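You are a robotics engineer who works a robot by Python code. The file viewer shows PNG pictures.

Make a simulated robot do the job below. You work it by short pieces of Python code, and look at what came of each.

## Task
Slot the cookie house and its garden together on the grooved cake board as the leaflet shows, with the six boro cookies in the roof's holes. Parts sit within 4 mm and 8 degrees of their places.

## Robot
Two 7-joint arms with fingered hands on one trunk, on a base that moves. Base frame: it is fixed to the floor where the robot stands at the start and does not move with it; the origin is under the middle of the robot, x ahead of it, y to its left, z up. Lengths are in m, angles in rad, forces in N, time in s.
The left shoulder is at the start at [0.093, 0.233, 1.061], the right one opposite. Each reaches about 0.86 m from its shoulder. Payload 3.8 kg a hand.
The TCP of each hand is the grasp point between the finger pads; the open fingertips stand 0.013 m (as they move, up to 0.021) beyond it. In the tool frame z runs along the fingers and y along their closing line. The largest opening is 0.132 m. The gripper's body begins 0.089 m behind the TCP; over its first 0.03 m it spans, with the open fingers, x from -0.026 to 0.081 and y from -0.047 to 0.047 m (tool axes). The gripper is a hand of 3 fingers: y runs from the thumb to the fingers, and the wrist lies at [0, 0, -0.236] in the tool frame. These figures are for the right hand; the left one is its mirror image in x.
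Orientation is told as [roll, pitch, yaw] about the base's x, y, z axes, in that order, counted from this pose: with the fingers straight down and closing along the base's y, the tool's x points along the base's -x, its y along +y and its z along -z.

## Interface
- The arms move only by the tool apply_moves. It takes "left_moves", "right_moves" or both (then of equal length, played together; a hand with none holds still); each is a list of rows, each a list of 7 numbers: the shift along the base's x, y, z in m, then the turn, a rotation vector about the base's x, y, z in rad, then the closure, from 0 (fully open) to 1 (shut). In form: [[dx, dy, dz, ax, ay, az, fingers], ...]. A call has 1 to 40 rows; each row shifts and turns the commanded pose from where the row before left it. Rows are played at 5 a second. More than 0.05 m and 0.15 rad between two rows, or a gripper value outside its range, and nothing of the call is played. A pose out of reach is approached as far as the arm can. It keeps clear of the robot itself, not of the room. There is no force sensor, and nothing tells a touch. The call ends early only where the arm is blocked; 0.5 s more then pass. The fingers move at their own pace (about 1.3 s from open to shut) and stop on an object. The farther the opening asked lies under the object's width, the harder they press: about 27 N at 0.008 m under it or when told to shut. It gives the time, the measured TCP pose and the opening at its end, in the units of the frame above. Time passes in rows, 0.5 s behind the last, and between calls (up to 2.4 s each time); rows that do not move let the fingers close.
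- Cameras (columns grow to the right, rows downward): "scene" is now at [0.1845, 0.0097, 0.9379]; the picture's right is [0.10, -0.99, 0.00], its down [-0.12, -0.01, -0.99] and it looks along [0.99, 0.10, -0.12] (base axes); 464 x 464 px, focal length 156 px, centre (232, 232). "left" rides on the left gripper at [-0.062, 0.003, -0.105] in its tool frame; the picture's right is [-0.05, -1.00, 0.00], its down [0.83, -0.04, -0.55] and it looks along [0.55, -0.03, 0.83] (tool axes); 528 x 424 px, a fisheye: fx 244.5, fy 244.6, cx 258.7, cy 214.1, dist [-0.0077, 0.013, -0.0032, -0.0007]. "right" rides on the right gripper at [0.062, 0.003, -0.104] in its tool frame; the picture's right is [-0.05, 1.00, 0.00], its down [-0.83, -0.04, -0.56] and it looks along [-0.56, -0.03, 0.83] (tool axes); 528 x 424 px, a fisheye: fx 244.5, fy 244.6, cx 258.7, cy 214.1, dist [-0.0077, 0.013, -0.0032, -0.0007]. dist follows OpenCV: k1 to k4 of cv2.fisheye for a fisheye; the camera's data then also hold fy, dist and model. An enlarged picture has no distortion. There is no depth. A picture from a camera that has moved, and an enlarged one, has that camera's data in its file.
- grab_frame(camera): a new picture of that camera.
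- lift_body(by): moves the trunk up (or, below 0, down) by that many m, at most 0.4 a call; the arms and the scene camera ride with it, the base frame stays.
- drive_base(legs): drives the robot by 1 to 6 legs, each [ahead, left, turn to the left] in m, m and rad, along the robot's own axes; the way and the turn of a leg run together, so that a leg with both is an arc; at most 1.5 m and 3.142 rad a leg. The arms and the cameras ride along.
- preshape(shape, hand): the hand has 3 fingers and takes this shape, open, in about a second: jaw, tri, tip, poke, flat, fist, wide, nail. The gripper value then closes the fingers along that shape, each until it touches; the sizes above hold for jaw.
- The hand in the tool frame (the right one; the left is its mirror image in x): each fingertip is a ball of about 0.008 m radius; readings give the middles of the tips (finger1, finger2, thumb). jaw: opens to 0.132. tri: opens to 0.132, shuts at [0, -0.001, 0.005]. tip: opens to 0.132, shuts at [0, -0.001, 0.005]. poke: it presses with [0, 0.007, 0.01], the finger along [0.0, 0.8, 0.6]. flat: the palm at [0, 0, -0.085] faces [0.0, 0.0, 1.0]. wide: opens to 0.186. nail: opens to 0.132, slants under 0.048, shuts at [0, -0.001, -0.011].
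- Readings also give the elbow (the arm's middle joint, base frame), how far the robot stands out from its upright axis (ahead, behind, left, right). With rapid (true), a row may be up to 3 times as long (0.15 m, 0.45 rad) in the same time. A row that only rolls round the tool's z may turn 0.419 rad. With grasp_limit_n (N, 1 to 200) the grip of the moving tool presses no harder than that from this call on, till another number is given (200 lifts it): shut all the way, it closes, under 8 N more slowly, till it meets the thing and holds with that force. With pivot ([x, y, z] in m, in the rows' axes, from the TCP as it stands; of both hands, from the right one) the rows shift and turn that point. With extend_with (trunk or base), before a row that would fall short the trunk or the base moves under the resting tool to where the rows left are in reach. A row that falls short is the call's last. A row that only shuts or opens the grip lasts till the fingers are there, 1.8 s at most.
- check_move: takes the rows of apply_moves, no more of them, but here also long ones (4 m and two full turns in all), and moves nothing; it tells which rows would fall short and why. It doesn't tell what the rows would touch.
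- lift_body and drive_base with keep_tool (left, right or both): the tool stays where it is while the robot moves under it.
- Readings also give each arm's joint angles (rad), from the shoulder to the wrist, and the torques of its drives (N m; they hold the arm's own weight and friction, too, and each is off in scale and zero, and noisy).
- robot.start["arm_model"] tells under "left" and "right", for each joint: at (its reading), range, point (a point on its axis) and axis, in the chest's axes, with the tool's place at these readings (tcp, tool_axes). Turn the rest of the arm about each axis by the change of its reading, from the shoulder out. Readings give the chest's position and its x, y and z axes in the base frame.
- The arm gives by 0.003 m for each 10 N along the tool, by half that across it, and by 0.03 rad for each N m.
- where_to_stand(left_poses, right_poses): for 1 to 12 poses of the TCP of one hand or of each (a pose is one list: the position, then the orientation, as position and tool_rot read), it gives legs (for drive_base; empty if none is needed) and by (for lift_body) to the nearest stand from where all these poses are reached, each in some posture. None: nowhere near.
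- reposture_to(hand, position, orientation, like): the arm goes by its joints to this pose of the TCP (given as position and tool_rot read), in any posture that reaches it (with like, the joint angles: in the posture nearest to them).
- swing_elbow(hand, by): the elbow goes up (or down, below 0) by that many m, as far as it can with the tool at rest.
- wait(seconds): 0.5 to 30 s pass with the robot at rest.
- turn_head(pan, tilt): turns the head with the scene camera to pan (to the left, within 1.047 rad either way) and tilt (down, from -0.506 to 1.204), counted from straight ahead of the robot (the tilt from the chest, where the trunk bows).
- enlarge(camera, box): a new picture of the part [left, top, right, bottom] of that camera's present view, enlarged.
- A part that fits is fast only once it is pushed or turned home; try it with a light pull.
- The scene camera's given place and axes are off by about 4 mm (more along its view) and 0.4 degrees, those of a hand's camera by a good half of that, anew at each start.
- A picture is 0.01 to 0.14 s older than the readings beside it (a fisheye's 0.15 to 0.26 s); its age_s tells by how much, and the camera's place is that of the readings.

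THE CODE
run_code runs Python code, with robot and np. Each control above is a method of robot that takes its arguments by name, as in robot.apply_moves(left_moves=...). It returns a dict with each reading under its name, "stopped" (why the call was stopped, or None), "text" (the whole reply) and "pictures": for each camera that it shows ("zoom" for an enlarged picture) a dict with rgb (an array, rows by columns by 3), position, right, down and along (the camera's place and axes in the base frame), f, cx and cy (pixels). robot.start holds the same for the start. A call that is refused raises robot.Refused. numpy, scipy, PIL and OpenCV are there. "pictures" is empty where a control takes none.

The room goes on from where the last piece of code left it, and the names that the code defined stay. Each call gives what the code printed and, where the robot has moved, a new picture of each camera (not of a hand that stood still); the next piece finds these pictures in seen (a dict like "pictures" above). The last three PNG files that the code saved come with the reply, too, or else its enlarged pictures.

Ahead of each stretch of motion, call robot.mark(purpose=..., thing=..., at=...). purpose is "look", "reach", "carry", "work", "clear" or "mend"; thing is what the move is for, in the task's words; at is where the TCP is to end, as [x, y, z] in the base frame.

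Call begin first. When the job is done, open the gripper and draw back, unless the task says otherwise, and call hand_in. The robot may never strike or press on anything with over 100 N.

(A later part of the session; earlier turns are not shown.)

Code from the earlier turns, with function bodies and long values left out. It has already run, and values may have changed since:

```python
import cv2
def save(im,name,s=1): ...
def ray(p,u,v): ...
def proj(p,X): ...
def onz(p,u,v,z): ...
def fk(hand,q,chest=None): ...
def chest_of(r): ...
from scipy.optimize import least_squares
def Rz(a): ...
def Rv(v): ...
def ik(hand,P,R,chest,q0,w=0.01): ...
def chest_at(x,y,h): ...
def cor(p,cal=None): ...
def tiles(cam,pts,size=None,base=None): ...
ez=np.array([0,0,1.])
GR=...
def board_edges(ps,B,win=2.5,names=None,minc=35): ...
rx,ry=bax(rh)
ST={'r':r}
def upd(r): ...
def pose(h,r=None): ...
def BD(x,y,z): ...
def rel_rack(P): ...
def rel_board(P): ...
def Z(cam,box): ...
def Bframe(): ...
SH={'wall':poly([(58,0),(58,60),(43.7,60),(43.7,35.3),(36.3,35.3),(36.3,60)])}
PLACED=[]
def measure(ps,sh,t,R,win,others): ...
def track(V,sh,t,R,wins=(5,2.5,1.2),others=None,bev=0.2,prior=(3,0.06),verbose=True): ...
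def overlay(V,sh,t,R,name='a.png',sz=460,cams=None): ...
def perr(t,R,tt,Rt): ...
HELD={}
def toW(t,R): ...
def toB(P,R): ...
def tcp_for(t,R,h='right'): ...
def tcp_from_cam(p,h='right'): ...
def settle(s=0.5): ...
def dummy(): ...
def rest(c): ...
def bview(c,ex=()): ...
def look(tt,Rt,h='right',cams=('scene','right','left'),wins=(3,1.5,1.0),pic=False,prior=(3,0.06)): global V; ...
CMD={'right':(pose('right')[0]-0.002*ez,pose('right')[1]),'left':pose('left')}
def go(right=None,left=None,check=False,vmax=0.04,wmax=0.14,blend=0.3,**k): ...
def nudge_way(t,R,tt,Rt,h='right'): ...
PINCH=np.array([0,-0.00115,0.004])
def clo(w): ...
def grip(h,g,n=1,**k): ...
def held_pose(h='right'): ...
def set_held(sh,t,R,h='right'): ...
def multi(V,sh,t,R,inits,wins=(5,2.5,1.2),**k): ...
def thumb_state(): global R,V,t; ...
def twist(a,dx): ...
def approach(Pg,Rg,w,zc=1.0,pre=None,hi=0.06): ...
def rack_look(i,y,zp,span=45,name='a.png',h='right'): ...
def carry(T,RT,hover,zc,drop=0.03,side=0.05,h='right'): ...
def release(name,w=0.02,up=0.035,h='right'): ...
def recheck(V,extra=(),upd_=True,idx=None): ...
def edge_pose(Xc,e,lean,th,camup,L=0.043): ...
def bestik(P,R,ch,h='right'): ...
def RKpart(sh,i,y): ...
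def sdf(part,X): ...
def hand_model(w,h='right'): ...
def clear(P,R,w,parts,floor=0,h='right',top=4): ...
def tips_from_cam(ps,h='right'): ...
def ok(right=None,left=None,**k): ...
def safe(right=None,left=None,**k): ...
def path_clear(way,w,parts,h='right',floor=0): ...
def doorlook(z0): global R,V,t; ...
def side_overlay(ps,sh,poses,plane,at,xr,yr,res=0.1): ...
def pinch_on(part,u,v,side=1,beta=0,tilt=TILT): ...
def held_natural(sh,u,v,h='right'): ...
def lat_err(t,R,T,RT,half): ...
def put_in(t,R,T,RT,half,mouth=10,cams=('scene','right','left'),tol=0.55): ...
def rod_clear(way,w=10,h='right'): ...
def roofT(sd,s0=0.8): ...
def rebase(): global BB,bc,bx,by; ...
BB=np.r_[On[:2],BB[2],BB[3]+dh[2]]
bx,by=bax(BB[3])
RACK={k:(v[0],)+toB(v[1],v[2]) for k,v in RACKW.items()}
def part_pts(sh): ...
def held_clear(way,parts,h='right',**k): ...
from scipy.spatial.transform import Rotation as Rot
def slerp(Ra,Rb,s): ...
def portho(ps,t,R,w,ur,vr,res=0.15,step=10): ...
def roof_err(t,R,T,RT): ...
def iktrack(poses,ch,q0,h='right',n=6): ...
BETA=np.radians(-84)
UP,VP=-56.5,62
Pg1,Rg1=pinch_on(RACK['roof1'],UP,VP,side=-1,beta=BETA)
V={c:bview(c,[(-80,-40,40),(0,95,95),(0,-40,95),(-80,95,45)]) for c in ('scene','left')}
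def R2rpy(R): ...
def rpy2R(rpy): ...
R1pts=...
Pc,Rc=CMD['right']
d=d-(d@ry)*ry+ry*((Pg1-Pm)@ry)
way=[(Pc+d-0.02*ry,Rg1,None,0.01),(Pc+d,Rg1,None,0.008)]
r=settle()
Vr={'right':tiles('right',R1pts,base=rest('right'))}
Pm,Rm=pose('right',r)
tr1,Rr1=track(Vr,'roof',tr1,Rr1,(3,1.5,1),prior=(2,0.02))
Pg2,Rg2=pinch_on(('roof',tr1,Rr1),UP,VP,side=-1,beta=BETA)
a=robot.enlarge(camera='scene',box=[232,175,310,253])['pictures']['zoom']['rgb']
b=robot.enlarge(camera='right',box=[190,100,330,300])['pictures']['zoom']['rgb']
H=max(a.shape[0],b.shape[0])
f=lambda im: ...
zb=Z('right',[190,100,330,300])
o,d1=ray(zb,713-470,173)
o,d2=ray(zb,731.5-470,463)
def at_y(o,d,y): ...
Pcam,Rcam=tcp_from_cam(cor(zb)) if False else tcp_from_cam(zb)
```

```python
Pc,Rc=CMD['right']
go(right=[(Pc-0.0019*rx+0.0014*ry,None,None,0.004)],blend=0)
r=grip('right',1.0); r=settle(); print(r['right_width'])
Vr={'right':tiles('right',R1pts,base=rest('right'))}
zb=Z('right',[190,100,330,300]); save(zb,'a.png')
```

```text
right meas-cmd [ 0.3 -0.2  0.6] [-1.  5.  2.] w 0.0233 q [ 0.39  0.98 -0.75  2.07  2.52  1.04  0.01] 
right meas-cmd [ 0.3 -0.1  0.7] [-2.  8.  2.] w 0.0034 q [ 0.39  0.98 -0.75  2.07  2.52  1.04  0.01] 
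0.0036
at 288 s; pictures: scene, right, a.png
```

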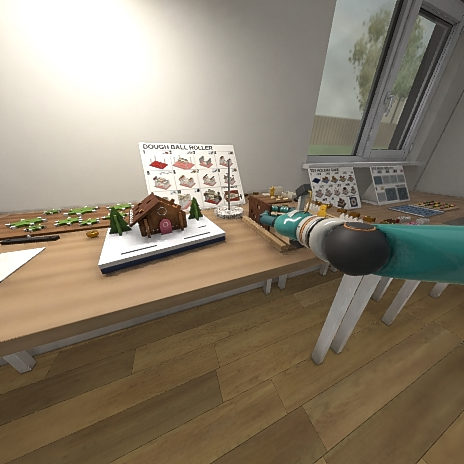

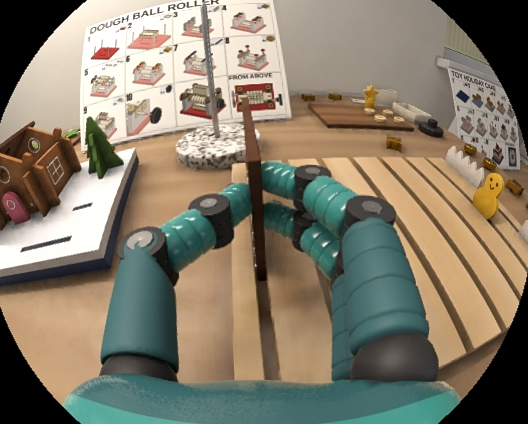

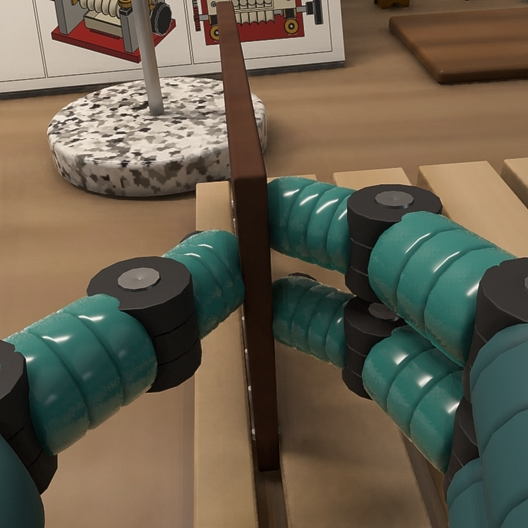

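```python
Pcam,Rcam=tcp_from_cam(zb); Pp_,Rp_=toW(RACK['roof1'][1],RACK['roof1'][2])
HELD['right']=('roof',Rcam.T@(Pp_-Pcam),Rcam.T@Rp_); RACKroof1=RACK.pop('roof1')
sh,a_,A_=HELD['right']; print('pinch in roof frame',np.round(A_.T@(PINCH-a_)*1000,1))
TRr,RRr,nR,dR=roofT(1,1.0); TRr=TRr+[0.5,-0.1,0.1]
Pc,Rc=CMD['right']; Ph,Rh=tcp_for(TRr+21*nR,RRr)
way=[(Pc+0.014*ez,None,None,0.006),(Pc+0.04*ez,None,None,0.018),(Pc+0.085*ez-0.05*bx,slerp(Rc,Rh,0.3),None,0.035),
     (Ph+0.07*bx+0.062*ez,slerp(Rc,Rh,0.9),None,0.04),(Ph+0.022*ez+0.002*bx,Rh,None,0.025),(Ph,Rh,None,0.01)]
print(ok(right=way)); print(path_clear(way,6,PLACED,floor=-6)); print(rod_clear(way)); hc=held_clear(way,PLACED); print(hc)
Ps,Rs=tcp_for(TRr,RRr); print(clear(Ps,Rs,6,PLACED),clear(Ps,Rs,16,PLACED))
print(ok(right=way+[(Ps,Rs,None,0.01),(Ps-0.04*by,Rs,None,0.02)]))
```

```text
pinch in roof frame [-57.5  61.7   0.3]
20 every row is in reach
True
[('gable3:td', 10.9), ('roof9:tm', 16.3), ('wall0:td', 23.7), ('floor:wrist', 31.8)]
169
[((156.6, 'treeU'), 105), ((156.6, 'treeU'), 105), ((156.6, 'treeU'), 105), ((156.8, 'treeU'), 105), ((158.0, 'treeU'), 105), ((149.8, 'treeU'), 102), ((143.2, 'treeU'), 103), ((136.3, 'treeU'), 105), ((114.5, 'treeU'), 87), ((93.5, 'treeU'), 76), ((78.2, 'treeU'), 74), ((67.2, 'treeU'), 83), ((60.7, 'treeU'), 100), ((43.4, 'treeU'), 117), ((27.3, 'treeU'), 133), ((16.3, 'treeU'), 150), ((19.7, 'treeU'), 167), ((16.7, 'treeU'), 167), ((14.4, 'treeU'), 168), ((10.9, 'gable'), 169)]
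[('gable3:td', 5.1), ('roof9:f1d', 14.8), ('door4:td', 15.5), ('wall0:td', 17.9)] [('gable3:td', 4.7), ('door4:td', 11.9), ('wall0:td', 18.2), ('roof9:f1d', 18.7)]
25 every row is in reach
True
at 288 s; pictures: scene
```

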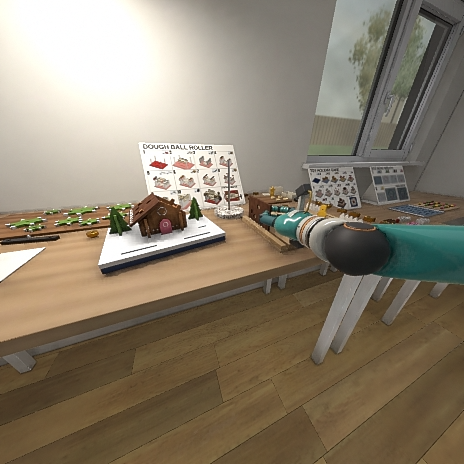

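```python
Ph,Rh=tcp_for(TRr+26*nR,RRr)
way=[(Pc+0.014*ez,None,None,0.006),(Pc+0.04*ez,None,None,0.016),(Pc+0.092*ez-0.05*bx,slerp(Rc,Rh,0.3),None,0.03),
     (Ph+0.07*bx+0.066*ez,slerp(Rc,Rh,0.9),None,0.035),(Ph+0.022*ez+0.0*bx,Rh,None,0.025),(Ph,Rh,None,0.01)]
print(min(x[0] for x in held_clear(way,PLACED)))
robot.mark(purpose='carry',thing='roof',at=list(Ps))
safe(right=way,blend=0); r=settle()
t,R=look(TRr,RRr,cams=('scene','right'),wins=(6,3,1.5,1.0),pic=True,prior=(4,0.08)); roof_err(t,R,TRr,RRr)
```

```text
(11.4, 'treeU')
20 every row is in reach
right meas-cmd [-0.3 -1.1 -0.6] [-2.  5. -3.] w 0.0036 q [ 1.01  0.57 -1.2   1.74  2.56  1.31 -0.95] 
scene n 45 inl 43 mad 0.08 | right n 84 inl 81 mad 0.08 | sd [0.08 0.42 0.05 0.07 0.03 0.12]
pos [91.97 25.77 60.34] err [16.13 -4.23 18.48] rot err deg [-2.92  0.24 -0.13]
in hand [-59.23  -7.99  63.78] up [ 0.997  0.01  -0.08 ] u [ 0.08  -0.121  0.989]
slot -40 err (u,v,n) [-3.07 -2.65 26.05]
slot 40 err (u,v,n) [-3.17 -4.98 22.69]
at 293 s; pictures: scene, right, a.png
```

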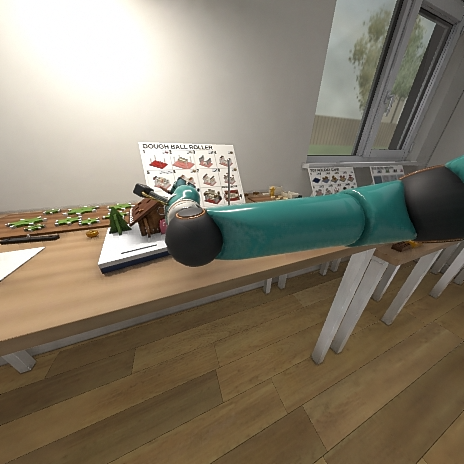

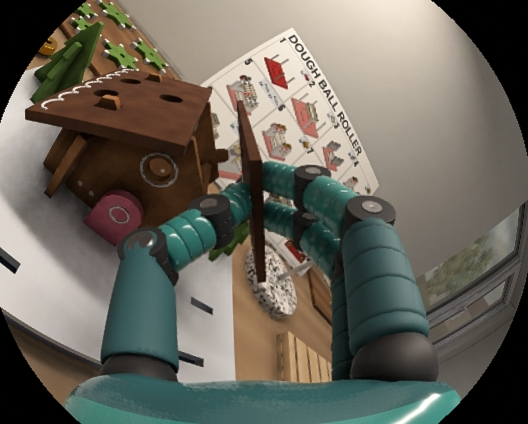

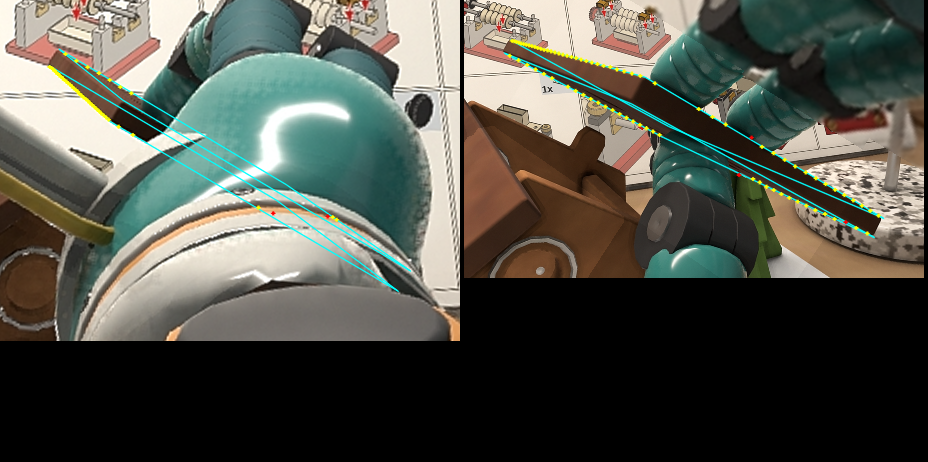

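```python
def cam_on_parts(ps,parts,occl,wins=(3,1.5,1.0),board=True,verbose=True):
    """refine a camera's pose on the set parts and the board's edges"""
    c=ps[0]['cam']; ps=[dict(p) for p in ps]; O,M=Bframe()
    for win in wins:
        As=[]
        for k,(sh,t_,R_) in enumerate(parts):
            m=measure(ps,sh,t_,R_,win,[p for j,p in enumerate(parts) if j!=k]+occl)
            if len(m): As.append(np.c_[m[:,:3]@R_.T+t_,m[:,3:10],np.full(len(m),k)])
        A=np.vstack(As); q=cor(ps[0]); o=(q['position']-O)@M*1000
        A0=np.stack([q['right'],q['down'],q['along']],1)
        E=board_edges(ps,BB,win=max(win,2)) if board else []
        if len(E):
            D0=np.array([e[3] for e in E])@A0.T@M; ax=np.array([e[1] for e in E]); tg=np.array([GR[e[0]][e[1]]+e[2]*GR[e[0]][2+e[1]] for e in E])
        def f(x,rep=False):
            Rr=Rv(x[3:]); Xm=(A[:,6:9]-o)@Rr.T+o+x[:3]; n=A[:,3:6]@Rr.T
            r1=np.sum((A[:,:3]-Xm)*n,1)-0.2*np.maximum(A[:,9]-1,0)/0.414; r2=np.zeros(0)
            if len(E):
                D=D0@Rr.T; oo=o+x[:3]; X=oo+D*((0-oo[2])/D[:,2:3]); r2=X[np.arange(len(ax)),ax]-tg
            return (r1,r2) if rep else np.r_[r1/0.25/max(1,win/1.5),r2/0.2,x[:3]/3,x[3:]/0.015]
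        s=least_squares(f,np.zeros(6),loss='cauchy',f_scale=1.5,x_scale=[1,1,1,.01,.01,.01]); x=s.x
        Rw=M@Rv(x[3:])@M.T; oW=q['position']
        for p in ps:
            p['position']=oW+Rw@(p['position']-oW)+M@x[:3]/1000
            for k_ in ('right','down','along'): p[k_]=Rw@np.array(p[k_])
        r1,r2=f(x,True)
        if verbose: print('win',win,'x',np.round(x[:3],2),np.round(np.degrees(x[3:]),2),'n',len(r1),len(r2),'mad',round(1.48*np.median(np.abs(r1)),2),round(1.48*np.median(np.abs(r2)),2) if len(r2) else '', 'sd',np.round(np.sqrt(np.diag(np.linalg.inv(s.jac.T@s.jac)))[:3],2))
    return ps
raw=V['right'][0].get('raw'); print('pnp shift', None if raw is None else np.round(rel_board(V['right'][0]['position'])-rel_board(raw['position']),2), len(V['right'][0].get('E',[])))
hp=[BD(*e) for e in [(-140,-100,0),(140,-100,0),(-140,100,0),(-107,50,72),(0,95,120),(0,-40,120),(100,-40,60)]]
Tr_=tiles('right',hp,base=rest('right')); print(len(Tr_))
Pr_=cam_on_parts(Tr_,PLACED,[('roof',t,R)])
print(np.round(rel_board(Pr_[0]['position'])-rel_board(Tr_[0]['position']),2)); dummy()
```

```text
pnp shift [ 1.24 -0.51 -0.12] 31
21
win 3 x [ 1.03 -0.3   0.05] [-0.37  0.18 -0.07] n 205 34 mad 0.22 0.07 sd [0.15 0.12 0.16]
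win 1.5 x [0.01 0.09 0.04] [-0.03 -0.    0.01] n 222 32 mad 0.19 0.1 sd [0.11 0.08 0.12]
win 1.0 x [-0.01  0.   -0.03] [ 0.01 -0.   -0.  ] n 233 32 mad 0.18 0.11 sd [0.1  0.08 0.12]
[ 1.03 -0.21  0.07]
at 293 s; pictures: a.png
```

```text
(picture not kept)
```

```python
def pinch_in(ps,t,R,h='right'):
    Pcam,Rcam=tcp_from_cam(ps[0],h); pb,_=toB(Pcam+Rcam@PINCH,Rcam); return R.T@(pb-t)
V['right']=Pr_
t,R=track(V,'roof',t,R,(1.5,1.0),prior=(4,0.08)); print(np.round(pinch_in(Pr_,t,R),2)); roof_err(t,R,TRr,RRr)
t2,R2=track({'right':Pr_},'roof',t,R,(1.5,1.0),prior=(4,0.08)); print(np.round(pinch_in(Pr_,t2,R2),2)); roof_err(t2,R2,TRr,RRr)
zc=Z('right',[170,85,350,300]); im=zc['rgb'].copy()
# put the refined pose on the zoom
def like(p,ps):
    p=dict(p); a=Tr_[-1]; b=ps[-1]; Aa=np.stack([a['right'],a['down'],a['along']],1); Ab=np.stack([b['right'],b['down'],b['along']],1); D=Ab@np.linalg.inv(Aa)
    p['position']=b['position']+D@(p['position']-a['position'])
    for k_ in ('right','down','along'): p[k_]=D@np.array(p[k_])
    return p
zc2=like(zc,Pr_); im=cv2.resize(im,None,fx=2,fy=2,interpolation=cv2.INTER_CUBIC)
for w in (-3,3):
    X=np.array([toW(t+R@np.r_[p_,w],np.eye(3))[0] for p_ in SH['roof']]); uv=(proj(zc2,X)+0.5)*2-0.5
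    for a in uv: cv2.circle(im,tuple(int(round(k)) for k in a),2,(0,255,255),-1)
save(im,'a.png')
```

```text
scene n 45 inl 43 mad 0.06 | right n 85 inl 81 mad 0.05 | sd [0.07 0.4  0.05 0.07 0.03 0.11]
[-57.32  62.16   0.77]
slot -40 err (u,v,n) [-2.53 -2.82 26.01]
slot 40 err (u,v,n) [-2.65 -5.41 22.54]
right n 84 inl 79 mad 0.04 | sd [0.34 0.77 0.19 0.09 0.06 0.19]
[-56.89  61.99   0.81]
slot -40 err (u,v,n) [-3.05 -2.7  25.98]
slot 40 err (u,v,n) [-3.18 -5.59 22.54]
at 293 s; pictures: a.png
```

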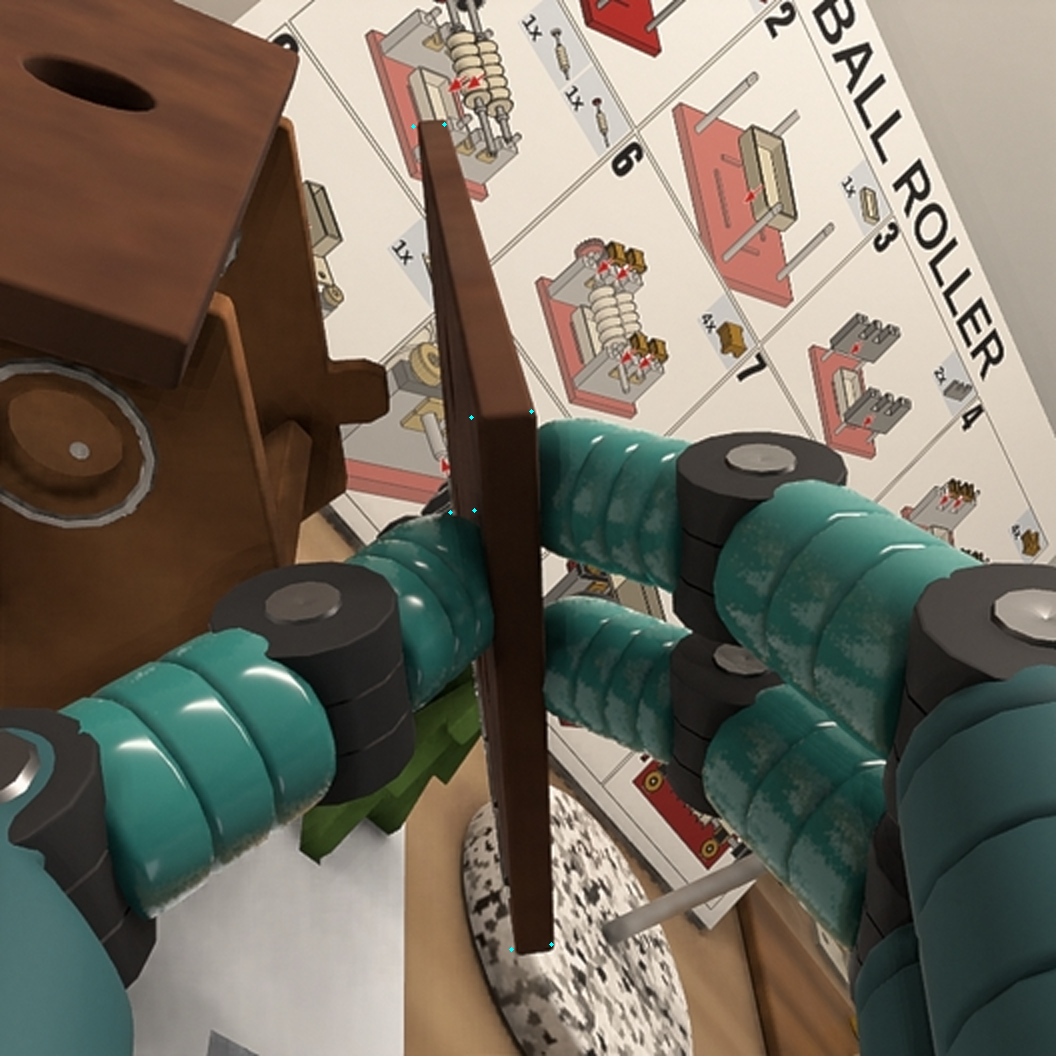

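```python
set_held('roof',t,R)
P_,R_=nudge_way(t,R,TRr+12.3*nR,RRr); print(clear(P_,R_,6,PLACED), ok(right=[(P_,R_,None,0.005)]))
Pm_,Rm_=nudge_way(t,R,TRr+19*nR,RRr)
safe(right=[(Pm_,Rm_,None,0.005),(P_,R_,None,0.004)],blend=0); settle()
def look2(T,RT,sh='roof',pic=True,cams=('scene',)):
    global V,Tr_
    t,R=held_pose(); Tr_=tiles('right',hp,base=rest('right')); ex=np.c_[SH[sh],np.zeros(len(SH[sh]))]@R.T+t
    V={c:bview(c,ex) for c in cams}; V['right']=cam_on_parts(Tr_,PLACED,[(sh,t,R)],verbose=False)
    t,R=track(V,sh,t,R,(3,1.5,1.0),prior=(3,0.06)); perr(t,R,np.array(T),RT); set_held(sh,t,R)
    print('pinch',np.round(pinch_in(V['right'],t,R),2)); return t,R
t,R=look2(TRr,RRr); roof_err(t,R,TRr,RRr)
zc=Z('right',[170,85,350,300]); save(zc,'a.png',1.6)
```

```text
in hand [-59.48  -8.11  64.2 ] up [ 0.997  0.01  -0.076] u [ 0.077 -0.122  0.99 ]
3 every row is in reach
[('gable3:td', 3.8), ('roof9:td', 16.1), ('door4:tm', 21.4), ('wall0:td', 21.7)] True
4 every row is in reach
right meas-cmd [-1.6  0.7 -0.9] [-0.  3.  1.] w 0.0033 q [ 0.99  0.52 -1.23  1.66  2.45  1.3  -0.88] 
scene n 39 inl 39 mad 0.04 | right n 78 inl 75 mad 0.06 | sd [0.05 0.35 0.03 0.05 0.04 0.07]
pos [81.45 30.86 51.02] err [5.61 0.86 9.16] rot err deg [-0.06  0.14  0.48]
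in hand [-59.28  -9.76  64.85] up [ 0.997  0.013 -0.083] u [ 0.084 -0.127  0.988]
pinch [-58.17  63.02   0.59]
slot -40 err (u,v,n) [ 0.61 -0.12 11.05]
slot 40 err (u,v,n) [ 0.61  0.4  10.62]
at 295 s; pictures: scene, right, a.png
```

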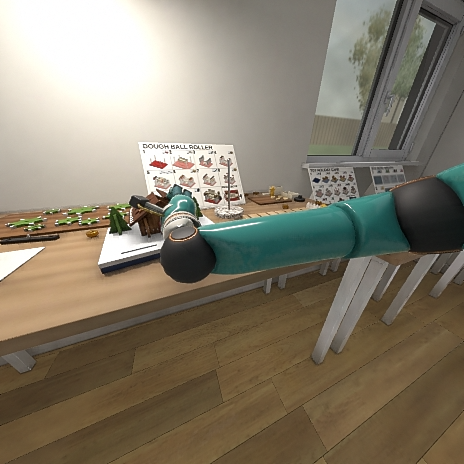

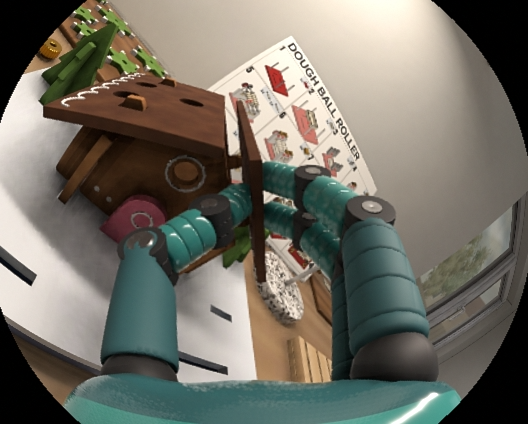

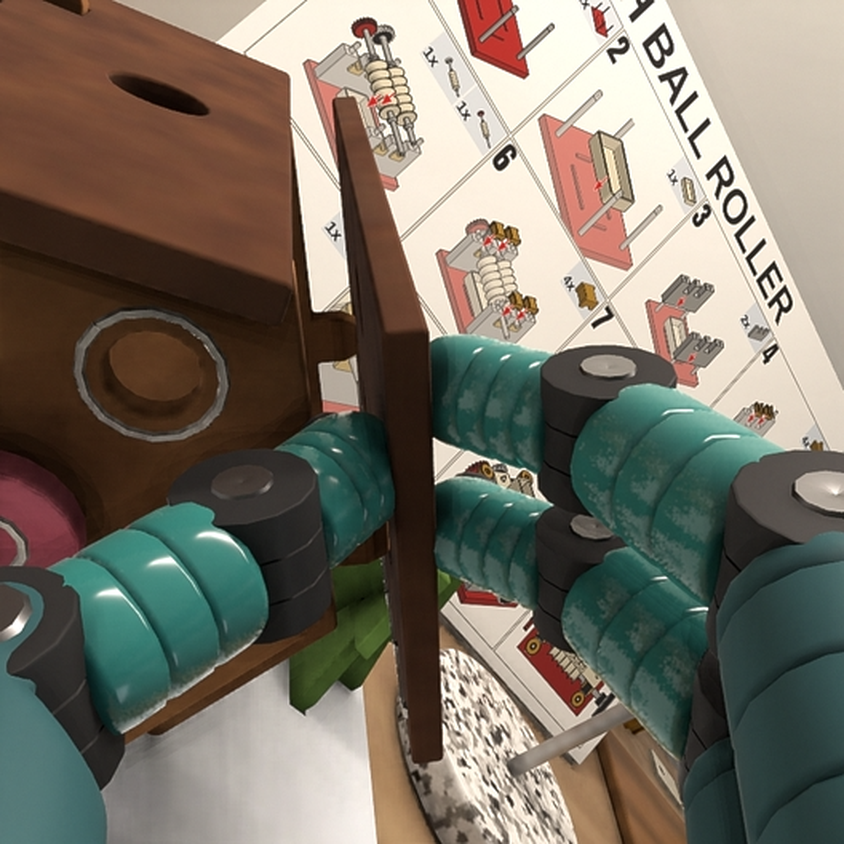

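```python
Pc,Rc=CMD['right']; O,M=Bframe(); nW=M@nR; vW=M@RRr[:,1]
go(right=[(Pc-0.005*nW-0.0004*vW,None,None,0.0025),(Pc-0.0101*nW-0.0005*vW,None,None,0.003)],blend=0); settle()
t,R=look2(TRr,RRr); roof_err(t,R,TRr,RRr)
zc=Z('right',[170,85,350,300]); save(zc,'a.png',1.6)
```

```text
right meas-cmd [ 1.4  0.2 -0.3] [-2.  2.  1.] w 0.0032 q [ 0.98  0.5  -1.24  1.63  2.43  1.29 -0.87] 
scene n 40 inl 38 mad 0.06 | right n 53 inl 51 mad 0.09 | sd [0.05 0.36 0.04 0.05 0.04 0.07]
pos [76.64 31.39 42.06] err [0.8  1.39 0.2 ] rot err deg [-0.58  0.48  0.02]
in hand [-59.44  -9.87  65.38] up [ 0.997  0.018 -0.07 ] u [ 0.072 -0.131  0.989]
pinch [-58.42  62.36   0.64]
slot -40 err (u,v,n) [ 1.58 -0.37  1.27]
slot 40 err (u,v,n) [ 1.58 -0.77  0.57]
at 297 s; pictures: scene, right, a.png
```

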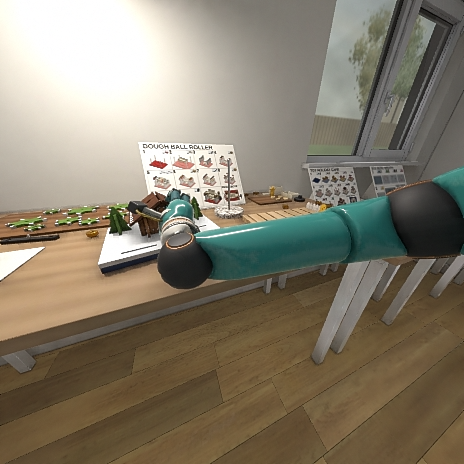

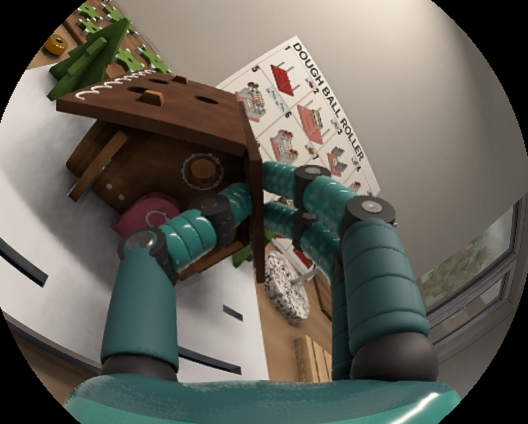

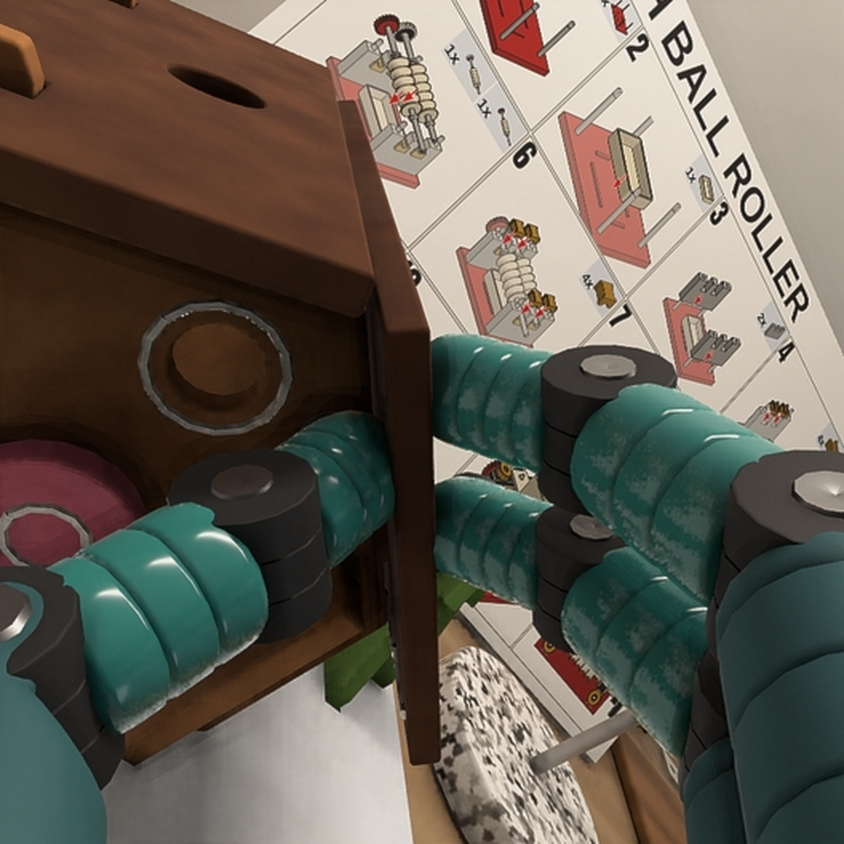

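```python
Pc,Rc=CMD['right']; print(clear(Pc,Rc,15,PLACED))
robot.mark(purpose='clear',thing='roof',at=list(Pc-0.06*by))
r=grip('right',clo(0.015)); r=settle(); print(r['right_width'])
t,R=look2(TRr,RRr); roof_err(t,R,TRr,RRr)
Pcam,Rcam=tcp_from_cam(V['right'][0]); print(clear(Pcam,Rcam,15,PLACED+[('roof',t,R)],top=5))
dummy()
```

```text
[('gable3:td', 2.4), ('door4:tm', 11.7), ('floor:wrist', 15.0), ('roof9:f1d', 18.4)]
right meas-cmd [ 1.4  0.2 -0.1] [-1.  1. -0.] w 0.0137 q [ 0.98  0.5  -1.24  1.63  2.43  1.29 -0.87] 
0.0142
scene n 39 inl 36 mad 0.04 | right n 56 inl 54 mad 0.05 | sd [0.05 0.31 0.04 0.05 0.04 0.07]
pos [76.86 31.38 40.69] err [ 1.02  1.38 -1.17] rot err deg [-0.26  0.87 -0.24]
in hand [-60.36 -10.91  65.32] up [ 0.997  0.024 -0.069] u [ 0.071 -0.124  0.99 ]
pinch [-58.5   63.3    1.85]
slot -40 err (u,v,n) [ 1.61 -1.25  0.19]
slot 40 err (u,v,n) [ 1.61 -1.73  0.07]
[('roof10:td', 1.5), ('gable3:td', 3.3), ('door4:td', 12.6), ('floor:wrist', 15.7), ('wall0:td', 18.4)]
at 298 s; pictures: scene, right, a.png
```

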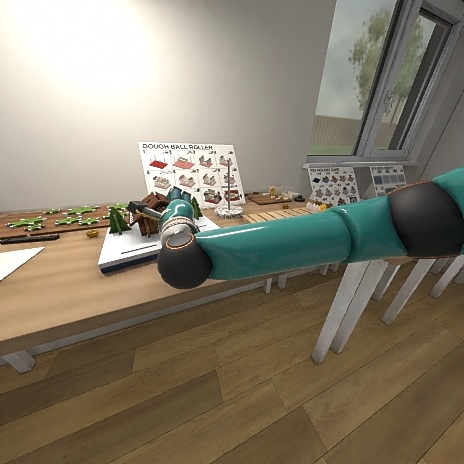

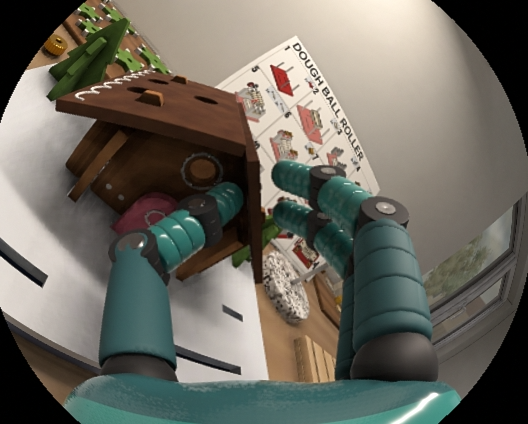

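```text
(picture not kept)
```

```python
PLACED.append(('roof',t,R)); HELD.pop('right')
r=ST['r']; qa=np.array(r['right_joint angles']); ch=chest_of(r); Pc,Rc=CMD['right']; xb,yb,hb=r['robot x, y, heading']
print(RACK.keys(), [np.round(toW(v[1],v[2])[0],3) for v in RACK.values()])
LEG=np.array([0.14,0.04]); dW=Rz(hb)@np.r_[LEG,0]; chN=chest_at(xb+dW[0],yb+dW[1],hb)
Pf,Rf=pinch_on(RACK['f1'],0,22,side=1); Pwait=Pf+0.10*ez-dW
for q,m in bestik(Pwait,Rf,ch): print(np.round(q,2),round(m,2))
P1=Pc-0.03*by-0.001*nW; P2=Pc-0.06*by+0.03*ez
q1,*_=ik('right',P2,Rc,ch,qa,w=0.0003); q2,e,er,m=ik('right',Pwait,Rf,ch,np.array([1.3,1.4,-1.4,1.7,1.9,-1.2,-0.3]),w=0.003); print(np.round(q1,2),np.round(q2,2),e,m)
way=[(Pc-0.008*by-0.001*nW,None,None,0.004),(P1,None,None,0.012),(P2,None,None,0.025)]
for s_ in np.linspace(0,1,9)[1:]:
    P_,R_,pts=fk('right',q1*(1-s_)+q2*s_,ch); print(np.round(P_,3),np.round(R_[:,2],2),np.round(pts[3],2))
```

```text
dict_keys(['man', 'f1', 'f2']) [array([ 0.754, -0.761,  0.869]), array([ 0.688, -0.812,  0.869]), array([ 0.833, -0.788,  0.869])]
[ 0.78  1.91 -0.91  1.47  2.01 -1.38 -1.71] 0.63
[ 0.6   0.37 -0.85  1.91  2.26  1.14 -1.31] [ 0.78  1.91 -0.91  1.47  2.01 -1.38 -1.71] 7.49774207683134e-08 0.6300653104507039
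[ 0.685 -0.304  0.989] [0.9  0.42 0.14] [ 0.37 -0.68  0.94]
[ 0.701 -0.324  0.969] [0.78 0.61 0.09] [ 0.38 -0.73  0.98]
[ 0.709 -0.367  0.938] [ 0.67  0.74 -0.08] [ 0.38 -0.78  1.02]
[ 0.711 -0.438  0.907] [ 0.55  0.77 -0.32] [ 0.37 -0.82  1.07]
[ 0.702 -0.536  0.888] [ 0.44  0.69 -0.58] [ 0.36 -0.85  1.12]
[ 0.677 -0.652  0.894] [ 0.32  0.51 -0.8 ] [ 0.33 -0.87  1.18]
[ 0.63  -0.772  0.929] [ 0.17  0.29 -0.94] [ 0.3  -0.88  1.23]
[ 0.558 -0.878  0.995] [-0.01  0.08 -1.  ] [ 0.27 -0.88  1.28]
at 298 s; pictures: none, as the robot has not moved
```

```python
base_way=[(Pc-0.008*by-0.001*nW,None,None,0.004),(P1,None,None,0.012),(P2,None,None,0.025)]
way=list(base_way); q=q1.copy()
for s_ in np.linspace(0,1,9)[1:]:
    P_,R_,pts=fk('right',q1*(1-s_)+q2*s_,ch)
    zt=P2[2]+(Pwait[2]-P2[2])*s_+0.045*np.sin(np.pi*min(1,s_*1.3))**1
    Pn=np.r_[P_[:2]*0.6+0.4*(P2*(1-s_)+Pwait*s_)[:2],zt]
    if s_==1: Pn,R_=Pwait,Rf
    way.append((Pn,R_,clo(0.02),0.048))
    q,e,er,m=ik('right',Pn,R_,ch,0.5*q+0.5*(q1*(1-s_)+q2*s_),w=0.0003); print(np.round(Pn,3),np.round(q,2),round(m,2))
rr=go(right=way,check=True); print(rr['text'][:400])
allp=PLACED+list(RACK.values()); print(path_clear(way,16,allp),rod_clear(way))
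```

```text
[ 0.669 -0.33   1.015] [ 0.62  0.68 -0.87  2.01  2.32  0.89 -1.4 ] 0.5
[ 0.674 -0.372  1.032] [ 0.89  1.12 -1.17  2.08  2.32  0.76 -1.22] 0.43
[ 0.674 -0.426  1.039] [ 1.12  1.44 -1.41  2.09  2.11  0.47 -1.01] 0.43
[ 0.67  -0.498  1.034] [ 0.37  1.3  -0.27  1.98  1.72 -0.43 -0.96] 0.53
[ 0.66  -0.586  1.019] [ 0.28  1.24  0.06  1.84  1.75 -1.   -1.22] 0.67
[ 0.639 -0.684  0.998] [ 0.23  1.44  0.06  1.7   1.85 -1.21 -1.43] 0.79
[ 0.606 -0.785  0.995] [ 0.16  1.68 -0.03  1.55  1.93 -1.34 -1.59] 0.67
[ 0.558 -0.878  0.995] [ 0.41  1.9  -0.52  1.45  2.01 -1.39 -1.71] 0.62
31 every row is in reach
every row is in reach
right fingertips at the last pose, as now bent (base frame): [[0.544, -0.864, 0.991], [0.568, -0.86, 0.991], [0.561, -0.893, 0.99]]
[('roof10:td', 2.9), ('gable3:td', 3.7), ('door4:td', 12.2), ('floor:wrist', 14.2)] 215
at 298 s; pictures: scene
```

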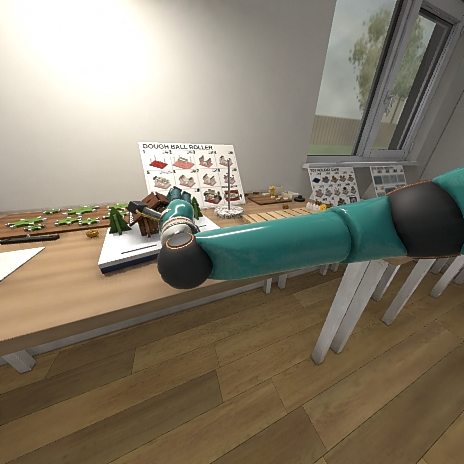

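```python
robot.mark(purpose='clear',thing='roof',at=list(Pwait))
r=safe(right=way,blend=0.3)
assert not r['stopped']
V={'scene':bview('scene',[(-80,-40,40),(0,95,95),(0,-40,95),(80,95,45)])}
recheck(V,idx=[9,10],upd_=False)
zc=Z('scene',[100,170,230,280]); save(zc,'a.png',1.5)
```

```text
31 every row is in reach
right meas-cmd [ 1.4 -0.1 -0.1] [7. 2. 5.] w 0.0194 q [ 2.    1.92 -2.14  1.47 -1.17  1.36  1.41] 
roof [-75.8   25.63  42.39] drot [-0.04 -0.01  0.02] up [0.84  0.002 0.542] inl 74
roof [76.88 31.67 40.72] drot [ 0.06 -0.04  0.07] up [-0.838  0.004  0.545] inl 68
at 305 s; pictures: scene, right, a.png
```

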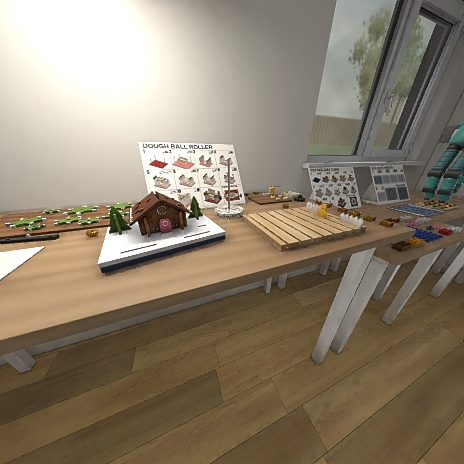

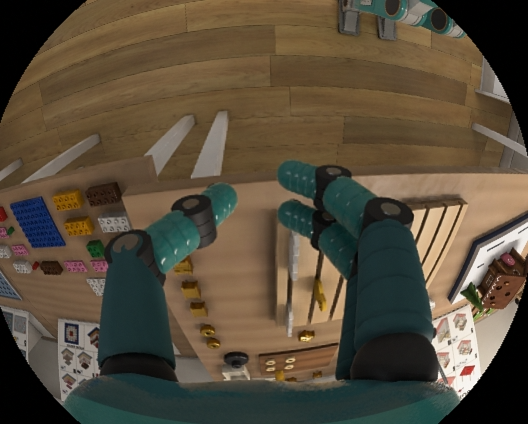

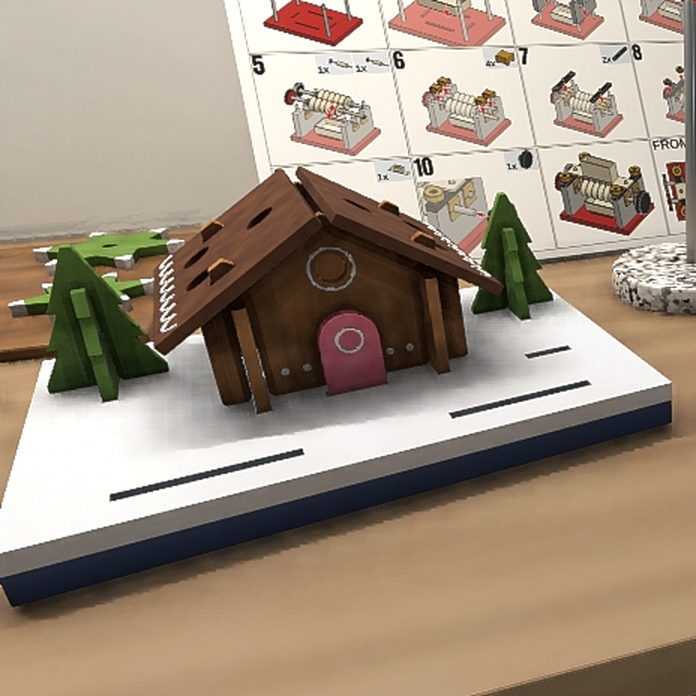

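```python
robot.mark(purpose='reach',thing='boro cookies',at=[0.455,0.307,0.89])
r=upd(robot.drive_base(legs=[[0.14,0.04,0]])); print(r['stopped'],r['robot x, y, heading'],r['chest position'])
for h in ('left','right'): CMD[h]=pose(h)
print(r['left_position'],r['right_position'])
On,dh=rebase()
V={c:bview(c,[(-80,-40,40),(0,95,95),(0,-40,95),(80,95,45)]) for c in ('scene','left','right')}
recheck(V,upd_=False); dummy()
```

```text
None [0.2339, -0.2913, 0.204] [0.2202, -0.2909, 1.1819]
[0.4964, -0.0265, 1.0408] [0.6876, -0.812, 0.9951]
board moved [-0.   -0.17  0.01] [-0.1 -0.1 -0.1]
wall [42.75 30.72 -9.79] drot [ 0.19 -0.18  0.29] up [-0.001 -0.001  1.   ] inl 42
wall [-42.46  30.56  -9.93] drot [-0.01  0.21  0.05] up [0.001 0.006 1.   ] inl 30
gable [-0.9  69.94  0.85] drot [-0.44  0.54  0.47] up [0.02  0.014 1.   ] inl 14
gable [  0.08 -10.77   0.8 ] drot [-0.69  0.    0.22] up [0.001 0.016 1.   ] inl 62
door [  0.42 -23.06  -9.82] drot [ 0.08  0.46 -0.8 ] up [ 0.01  -0.002  1.   ] inl 42
treeL [-106.35   50.03  -10.04] drot [-0.18  0.07 -0.3 ] up [-0.005 -0.007  1.   ] inl 34
treeL [106.76  50.83  -9.57] drot [ 1.23 -0.23  0.29] up [ 0.001 -0.023  1.   ] inl 19
treeU [-107.32   49.98    0.61] drot [-0.5   0.25 -0.21] up [0.004 0.009 1.   ] inl 61
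treeU [107.51  49.83   0.27] drot [ 0.56 -0.25 -1.41] up [ 0.003 -0.003  1.   ] inl 38
roof [-75.98  29.29  42.67] drot [0.32 1.28 0.05] up [ 0.852 -0.     0.523] inl 133
roof [76.91 30.43 40.76] drot [0.26 0.05 0.24] up [-0.838 -0.     0.546] inl 124
at 307 s; pictures: scene, right, left, a.png
```

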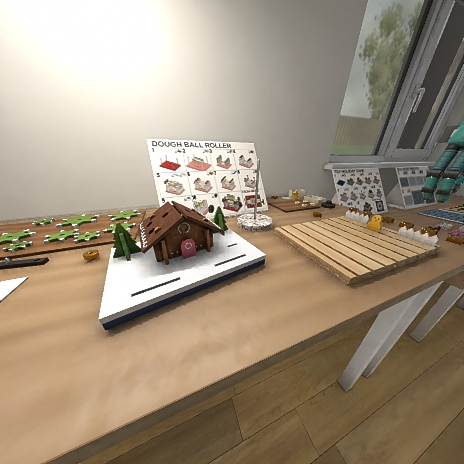

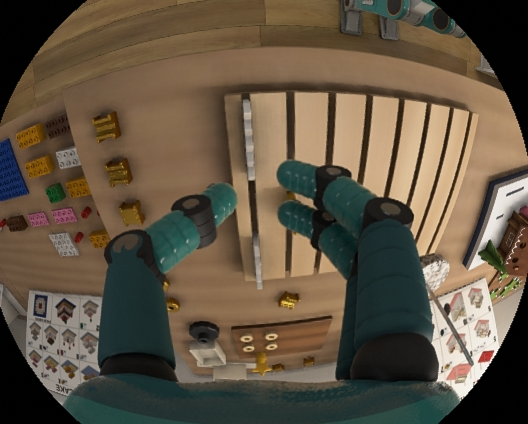

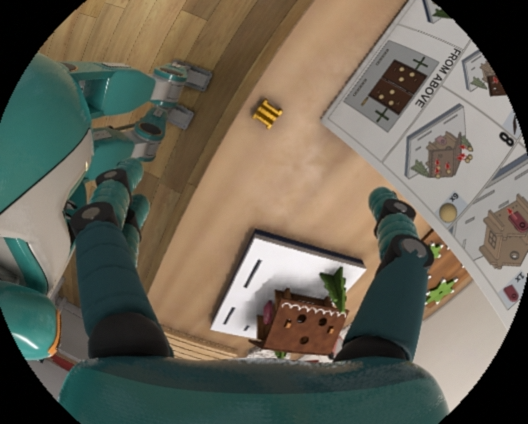

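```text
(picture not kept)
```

```python
robot.mark(purpose='look',thing='boro cookies',at=list(CMD['left'][0]))
r=upd(robot.turn_head(pan=0.62,tilt=0.45)); r=settle()
a=Z('left',[340,40,500,240])['rgb']
s=rest('scene'); uv=proj(s,np.array([[0.455,0.307,0.88],[0.423,0.5,0.88]])); print(uv)
c=uv.mean(0); b=Z('scene',[int(max(0,c[0]-39)),int(c[1]-39),int(max(0,c[0]-39))+78,int(c[1]+39)])['rgb']
H=max(a.shape[0],b.shape[0]); f=lambda im: np.pad(im,((0,H-im.shape[0]),(0,6),(0,0)))
save(np.hstack([f(np.rot90(a,1).copy()),f(b)]),'a.png',1.4)
```

```text
[[125.1593 230.8682]
 [102.4662 216.4953]]
at 309 s; pictures: scene, a.png
```

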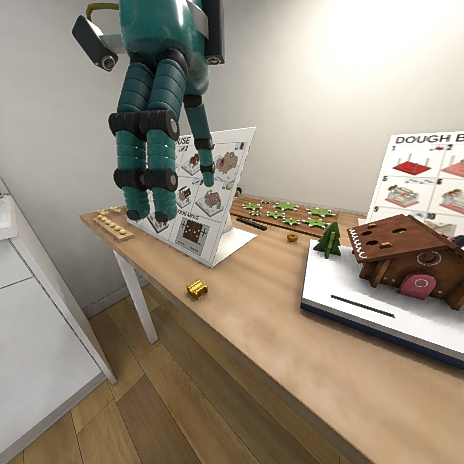

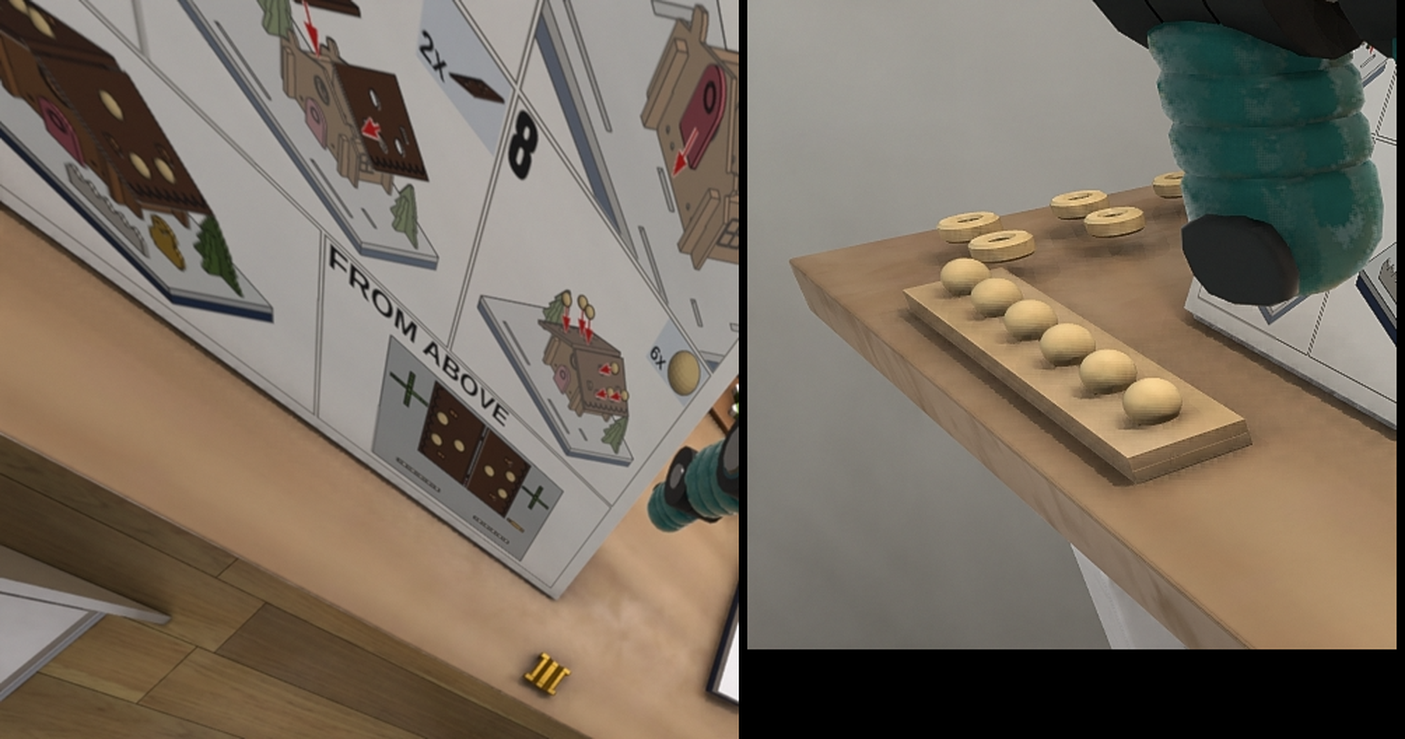

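```python
zs=Z('scene',[95,205,141,251]); save(zs,'a.png',2.4); print(zs['rgb'].shape)
```

```text
(464, 464, 3)
at 309 s; pictures: a.png
```

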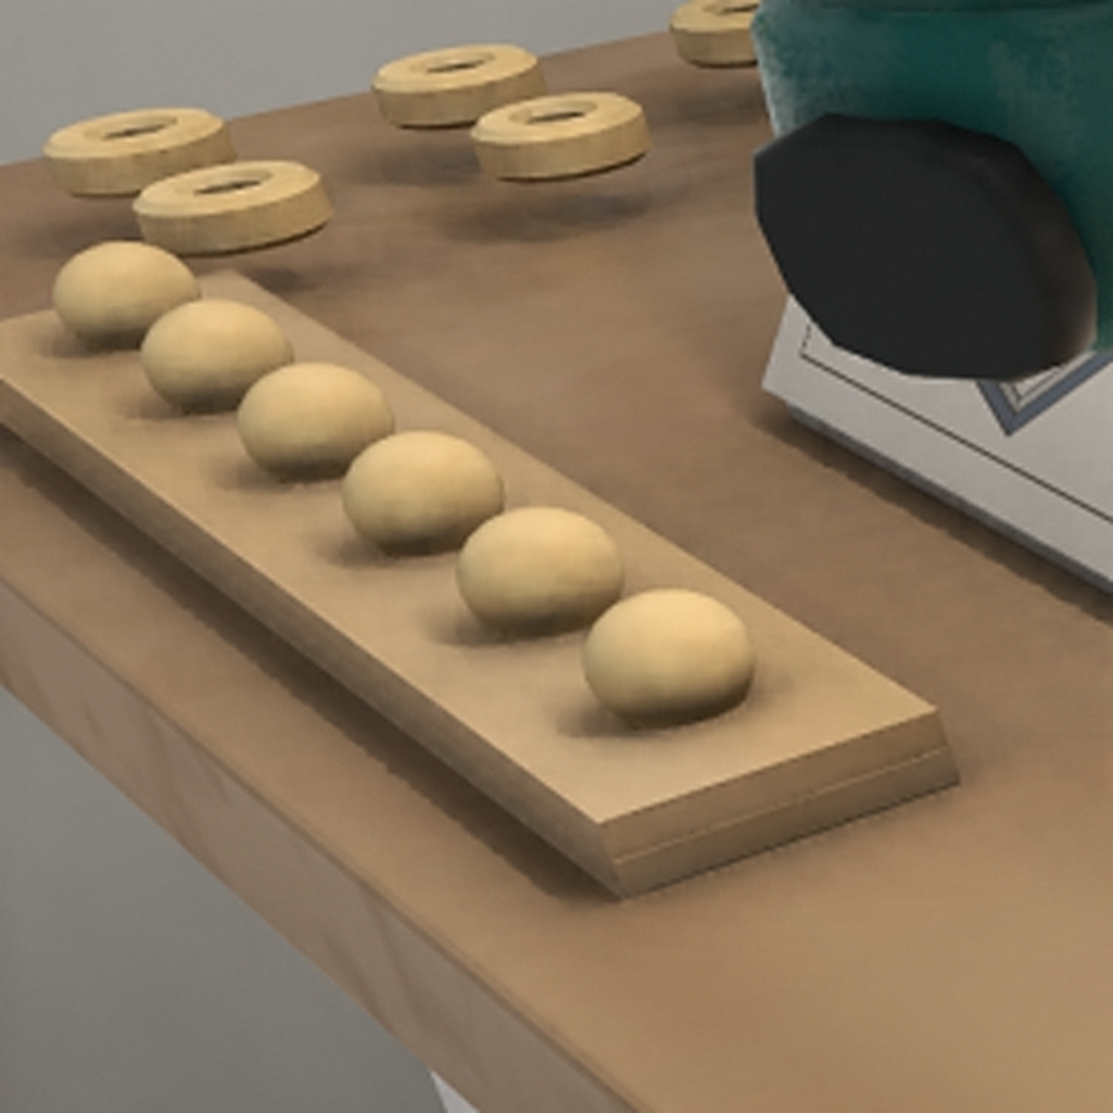

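```python
q=cor(zs); k=2.4
cb=onz(q,619/k,897/k,0.861); cb2=onz(q,959/k,779/k,0.861)
def ztop(u,v,base): o,d=ray(q,u/k,v/k); s_=((base-o)[:2]@d[:2])/(d[:2]@d[:2]); return o+d*s_
print(cb,ztop(598,823,cb),cb2,ztop(934,708,cb2), np.linalg.norm(cb-cb2))
zt=(ztop(598,823,cb)[2]+ztop(934,708,cb2)[2])/2
balls=[(583,755,588,724),(456,625,507,635),(342,504,431,554),(237,395,362,480),(141,294,298,412),(53,201,241,349)]
for l_,r_,t_,b_ in balls:
    vc=t_+(r_-l_)*0.405; o,d1=ray(q,l_/k,vc/k); _,d2=ray(q,r_/k,vc/k); dc=(d1+d2); dc/=np.linalg.norm(dc); ang=np.arccos(d1@d2)/2
    _,d3=ray(q,(l_+r_)/2/k,t_/k); out=[]
    for h_ in (0.006,0.008,0.010):
        X=o+dc*(zt+h_-o[2])/dc[2]; out.append((np.round(X,4).tolist(),round(1000*np.linalg.norm(X-o)*np.sin(ang),2)))
    print(round(ang,5),round(np.arccos(d3@dc),5),out)
print([np.round(onz(q,u/k,v/k,zt),4) for u,v in ((598,823),(934,708),(230,268))]); dummy()
```

```text
[0.4367 0.2803 0.861 ] [0.4371 0.2802 0.8703] [0.4723 0.2862 0.861 ] [0.472  0.2862 0.8706] 0.03609860149263055
0.01529 0.01514 [([0.4507, 0.308, 0.8764], np.float64(8.29)), ([0.4503, 0.3028, 0.8784], np.float64(8.2)), ([0.4498, 0.2975, 0.8804], np.float64(8.11))]
0.01454 0.01462 [([0.444, 0.3459, 0.8764], np.float64(8.39)), ([0.4436, 0.3402, 0.8784], np.float64(8.3)), ([0.4433, 0.3346, 0.8804], np.float64(8.22))]
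0.01352 0.01379 [([0.4375, 0.3852, 0.8764], np.float64(8.3)), ([0.4372, 0.3792, 0.8784], np.float64(8.22)), ([0.4369, 0.3732, 0.8804], np.float64(8.13))]
0.01283 0.01325 [([0.4309, 0.4239, 0.8764], np.float64(8.34)), ([0.4307, 0.4175, 0.8784], np.float64(8.26)), ([0.4305, 0.4111, 0.8804], np.float64(8.17))]
0.01211 0.01265 [([0.4244, 0.4632, 0.8764], np.float64(8.33)), ([0.4242, 0.4564, 0.8784], np.float64(8.24)), ([0.4241, 0.4496, 0.8804], np.float64(8.16))]
0.01144 0.01207 [([0.4178, 0.5016, 0.8764], np.float64(8.29)), ([0.4177, 0.4944, 0.8784], np.float64(8.2)), ([0.4176, 0.4872, 0.8804], np.float64(8.12))]
[array([0.4371, 0.2799, 0.8704]), array([0.472 , 0.2866, 0.8704]), array([0.4314, 0.5307, 0.8704])]
at 309 s; pictures: a.png
```

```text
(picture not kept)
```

```python
V={c:bview(c,[(-80,-40,40),(0,95,95),(0,-40,95),(80,95,45)]) for c in ('scene','left','right')}
recheck(V,idx=[9,10],upd_=True)
a=portho(V['left'],PLACED[9][1],PLACED[9][2],-3,(-50,50),(10,80),0.08,step=5)
save(a,'a.png')
```

```text
roof [-76.58  29.72  41.43] drot [-0.27 -0.57 -0.79] up [ 0.835 -0.007  0.55 ] inl 140
roof [76.2  31.09 40.79] drot [0.33 0.16 0.38] up [-0.836 -0.003  0.548] inl 110
at 309 s; pictures: a.png
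```

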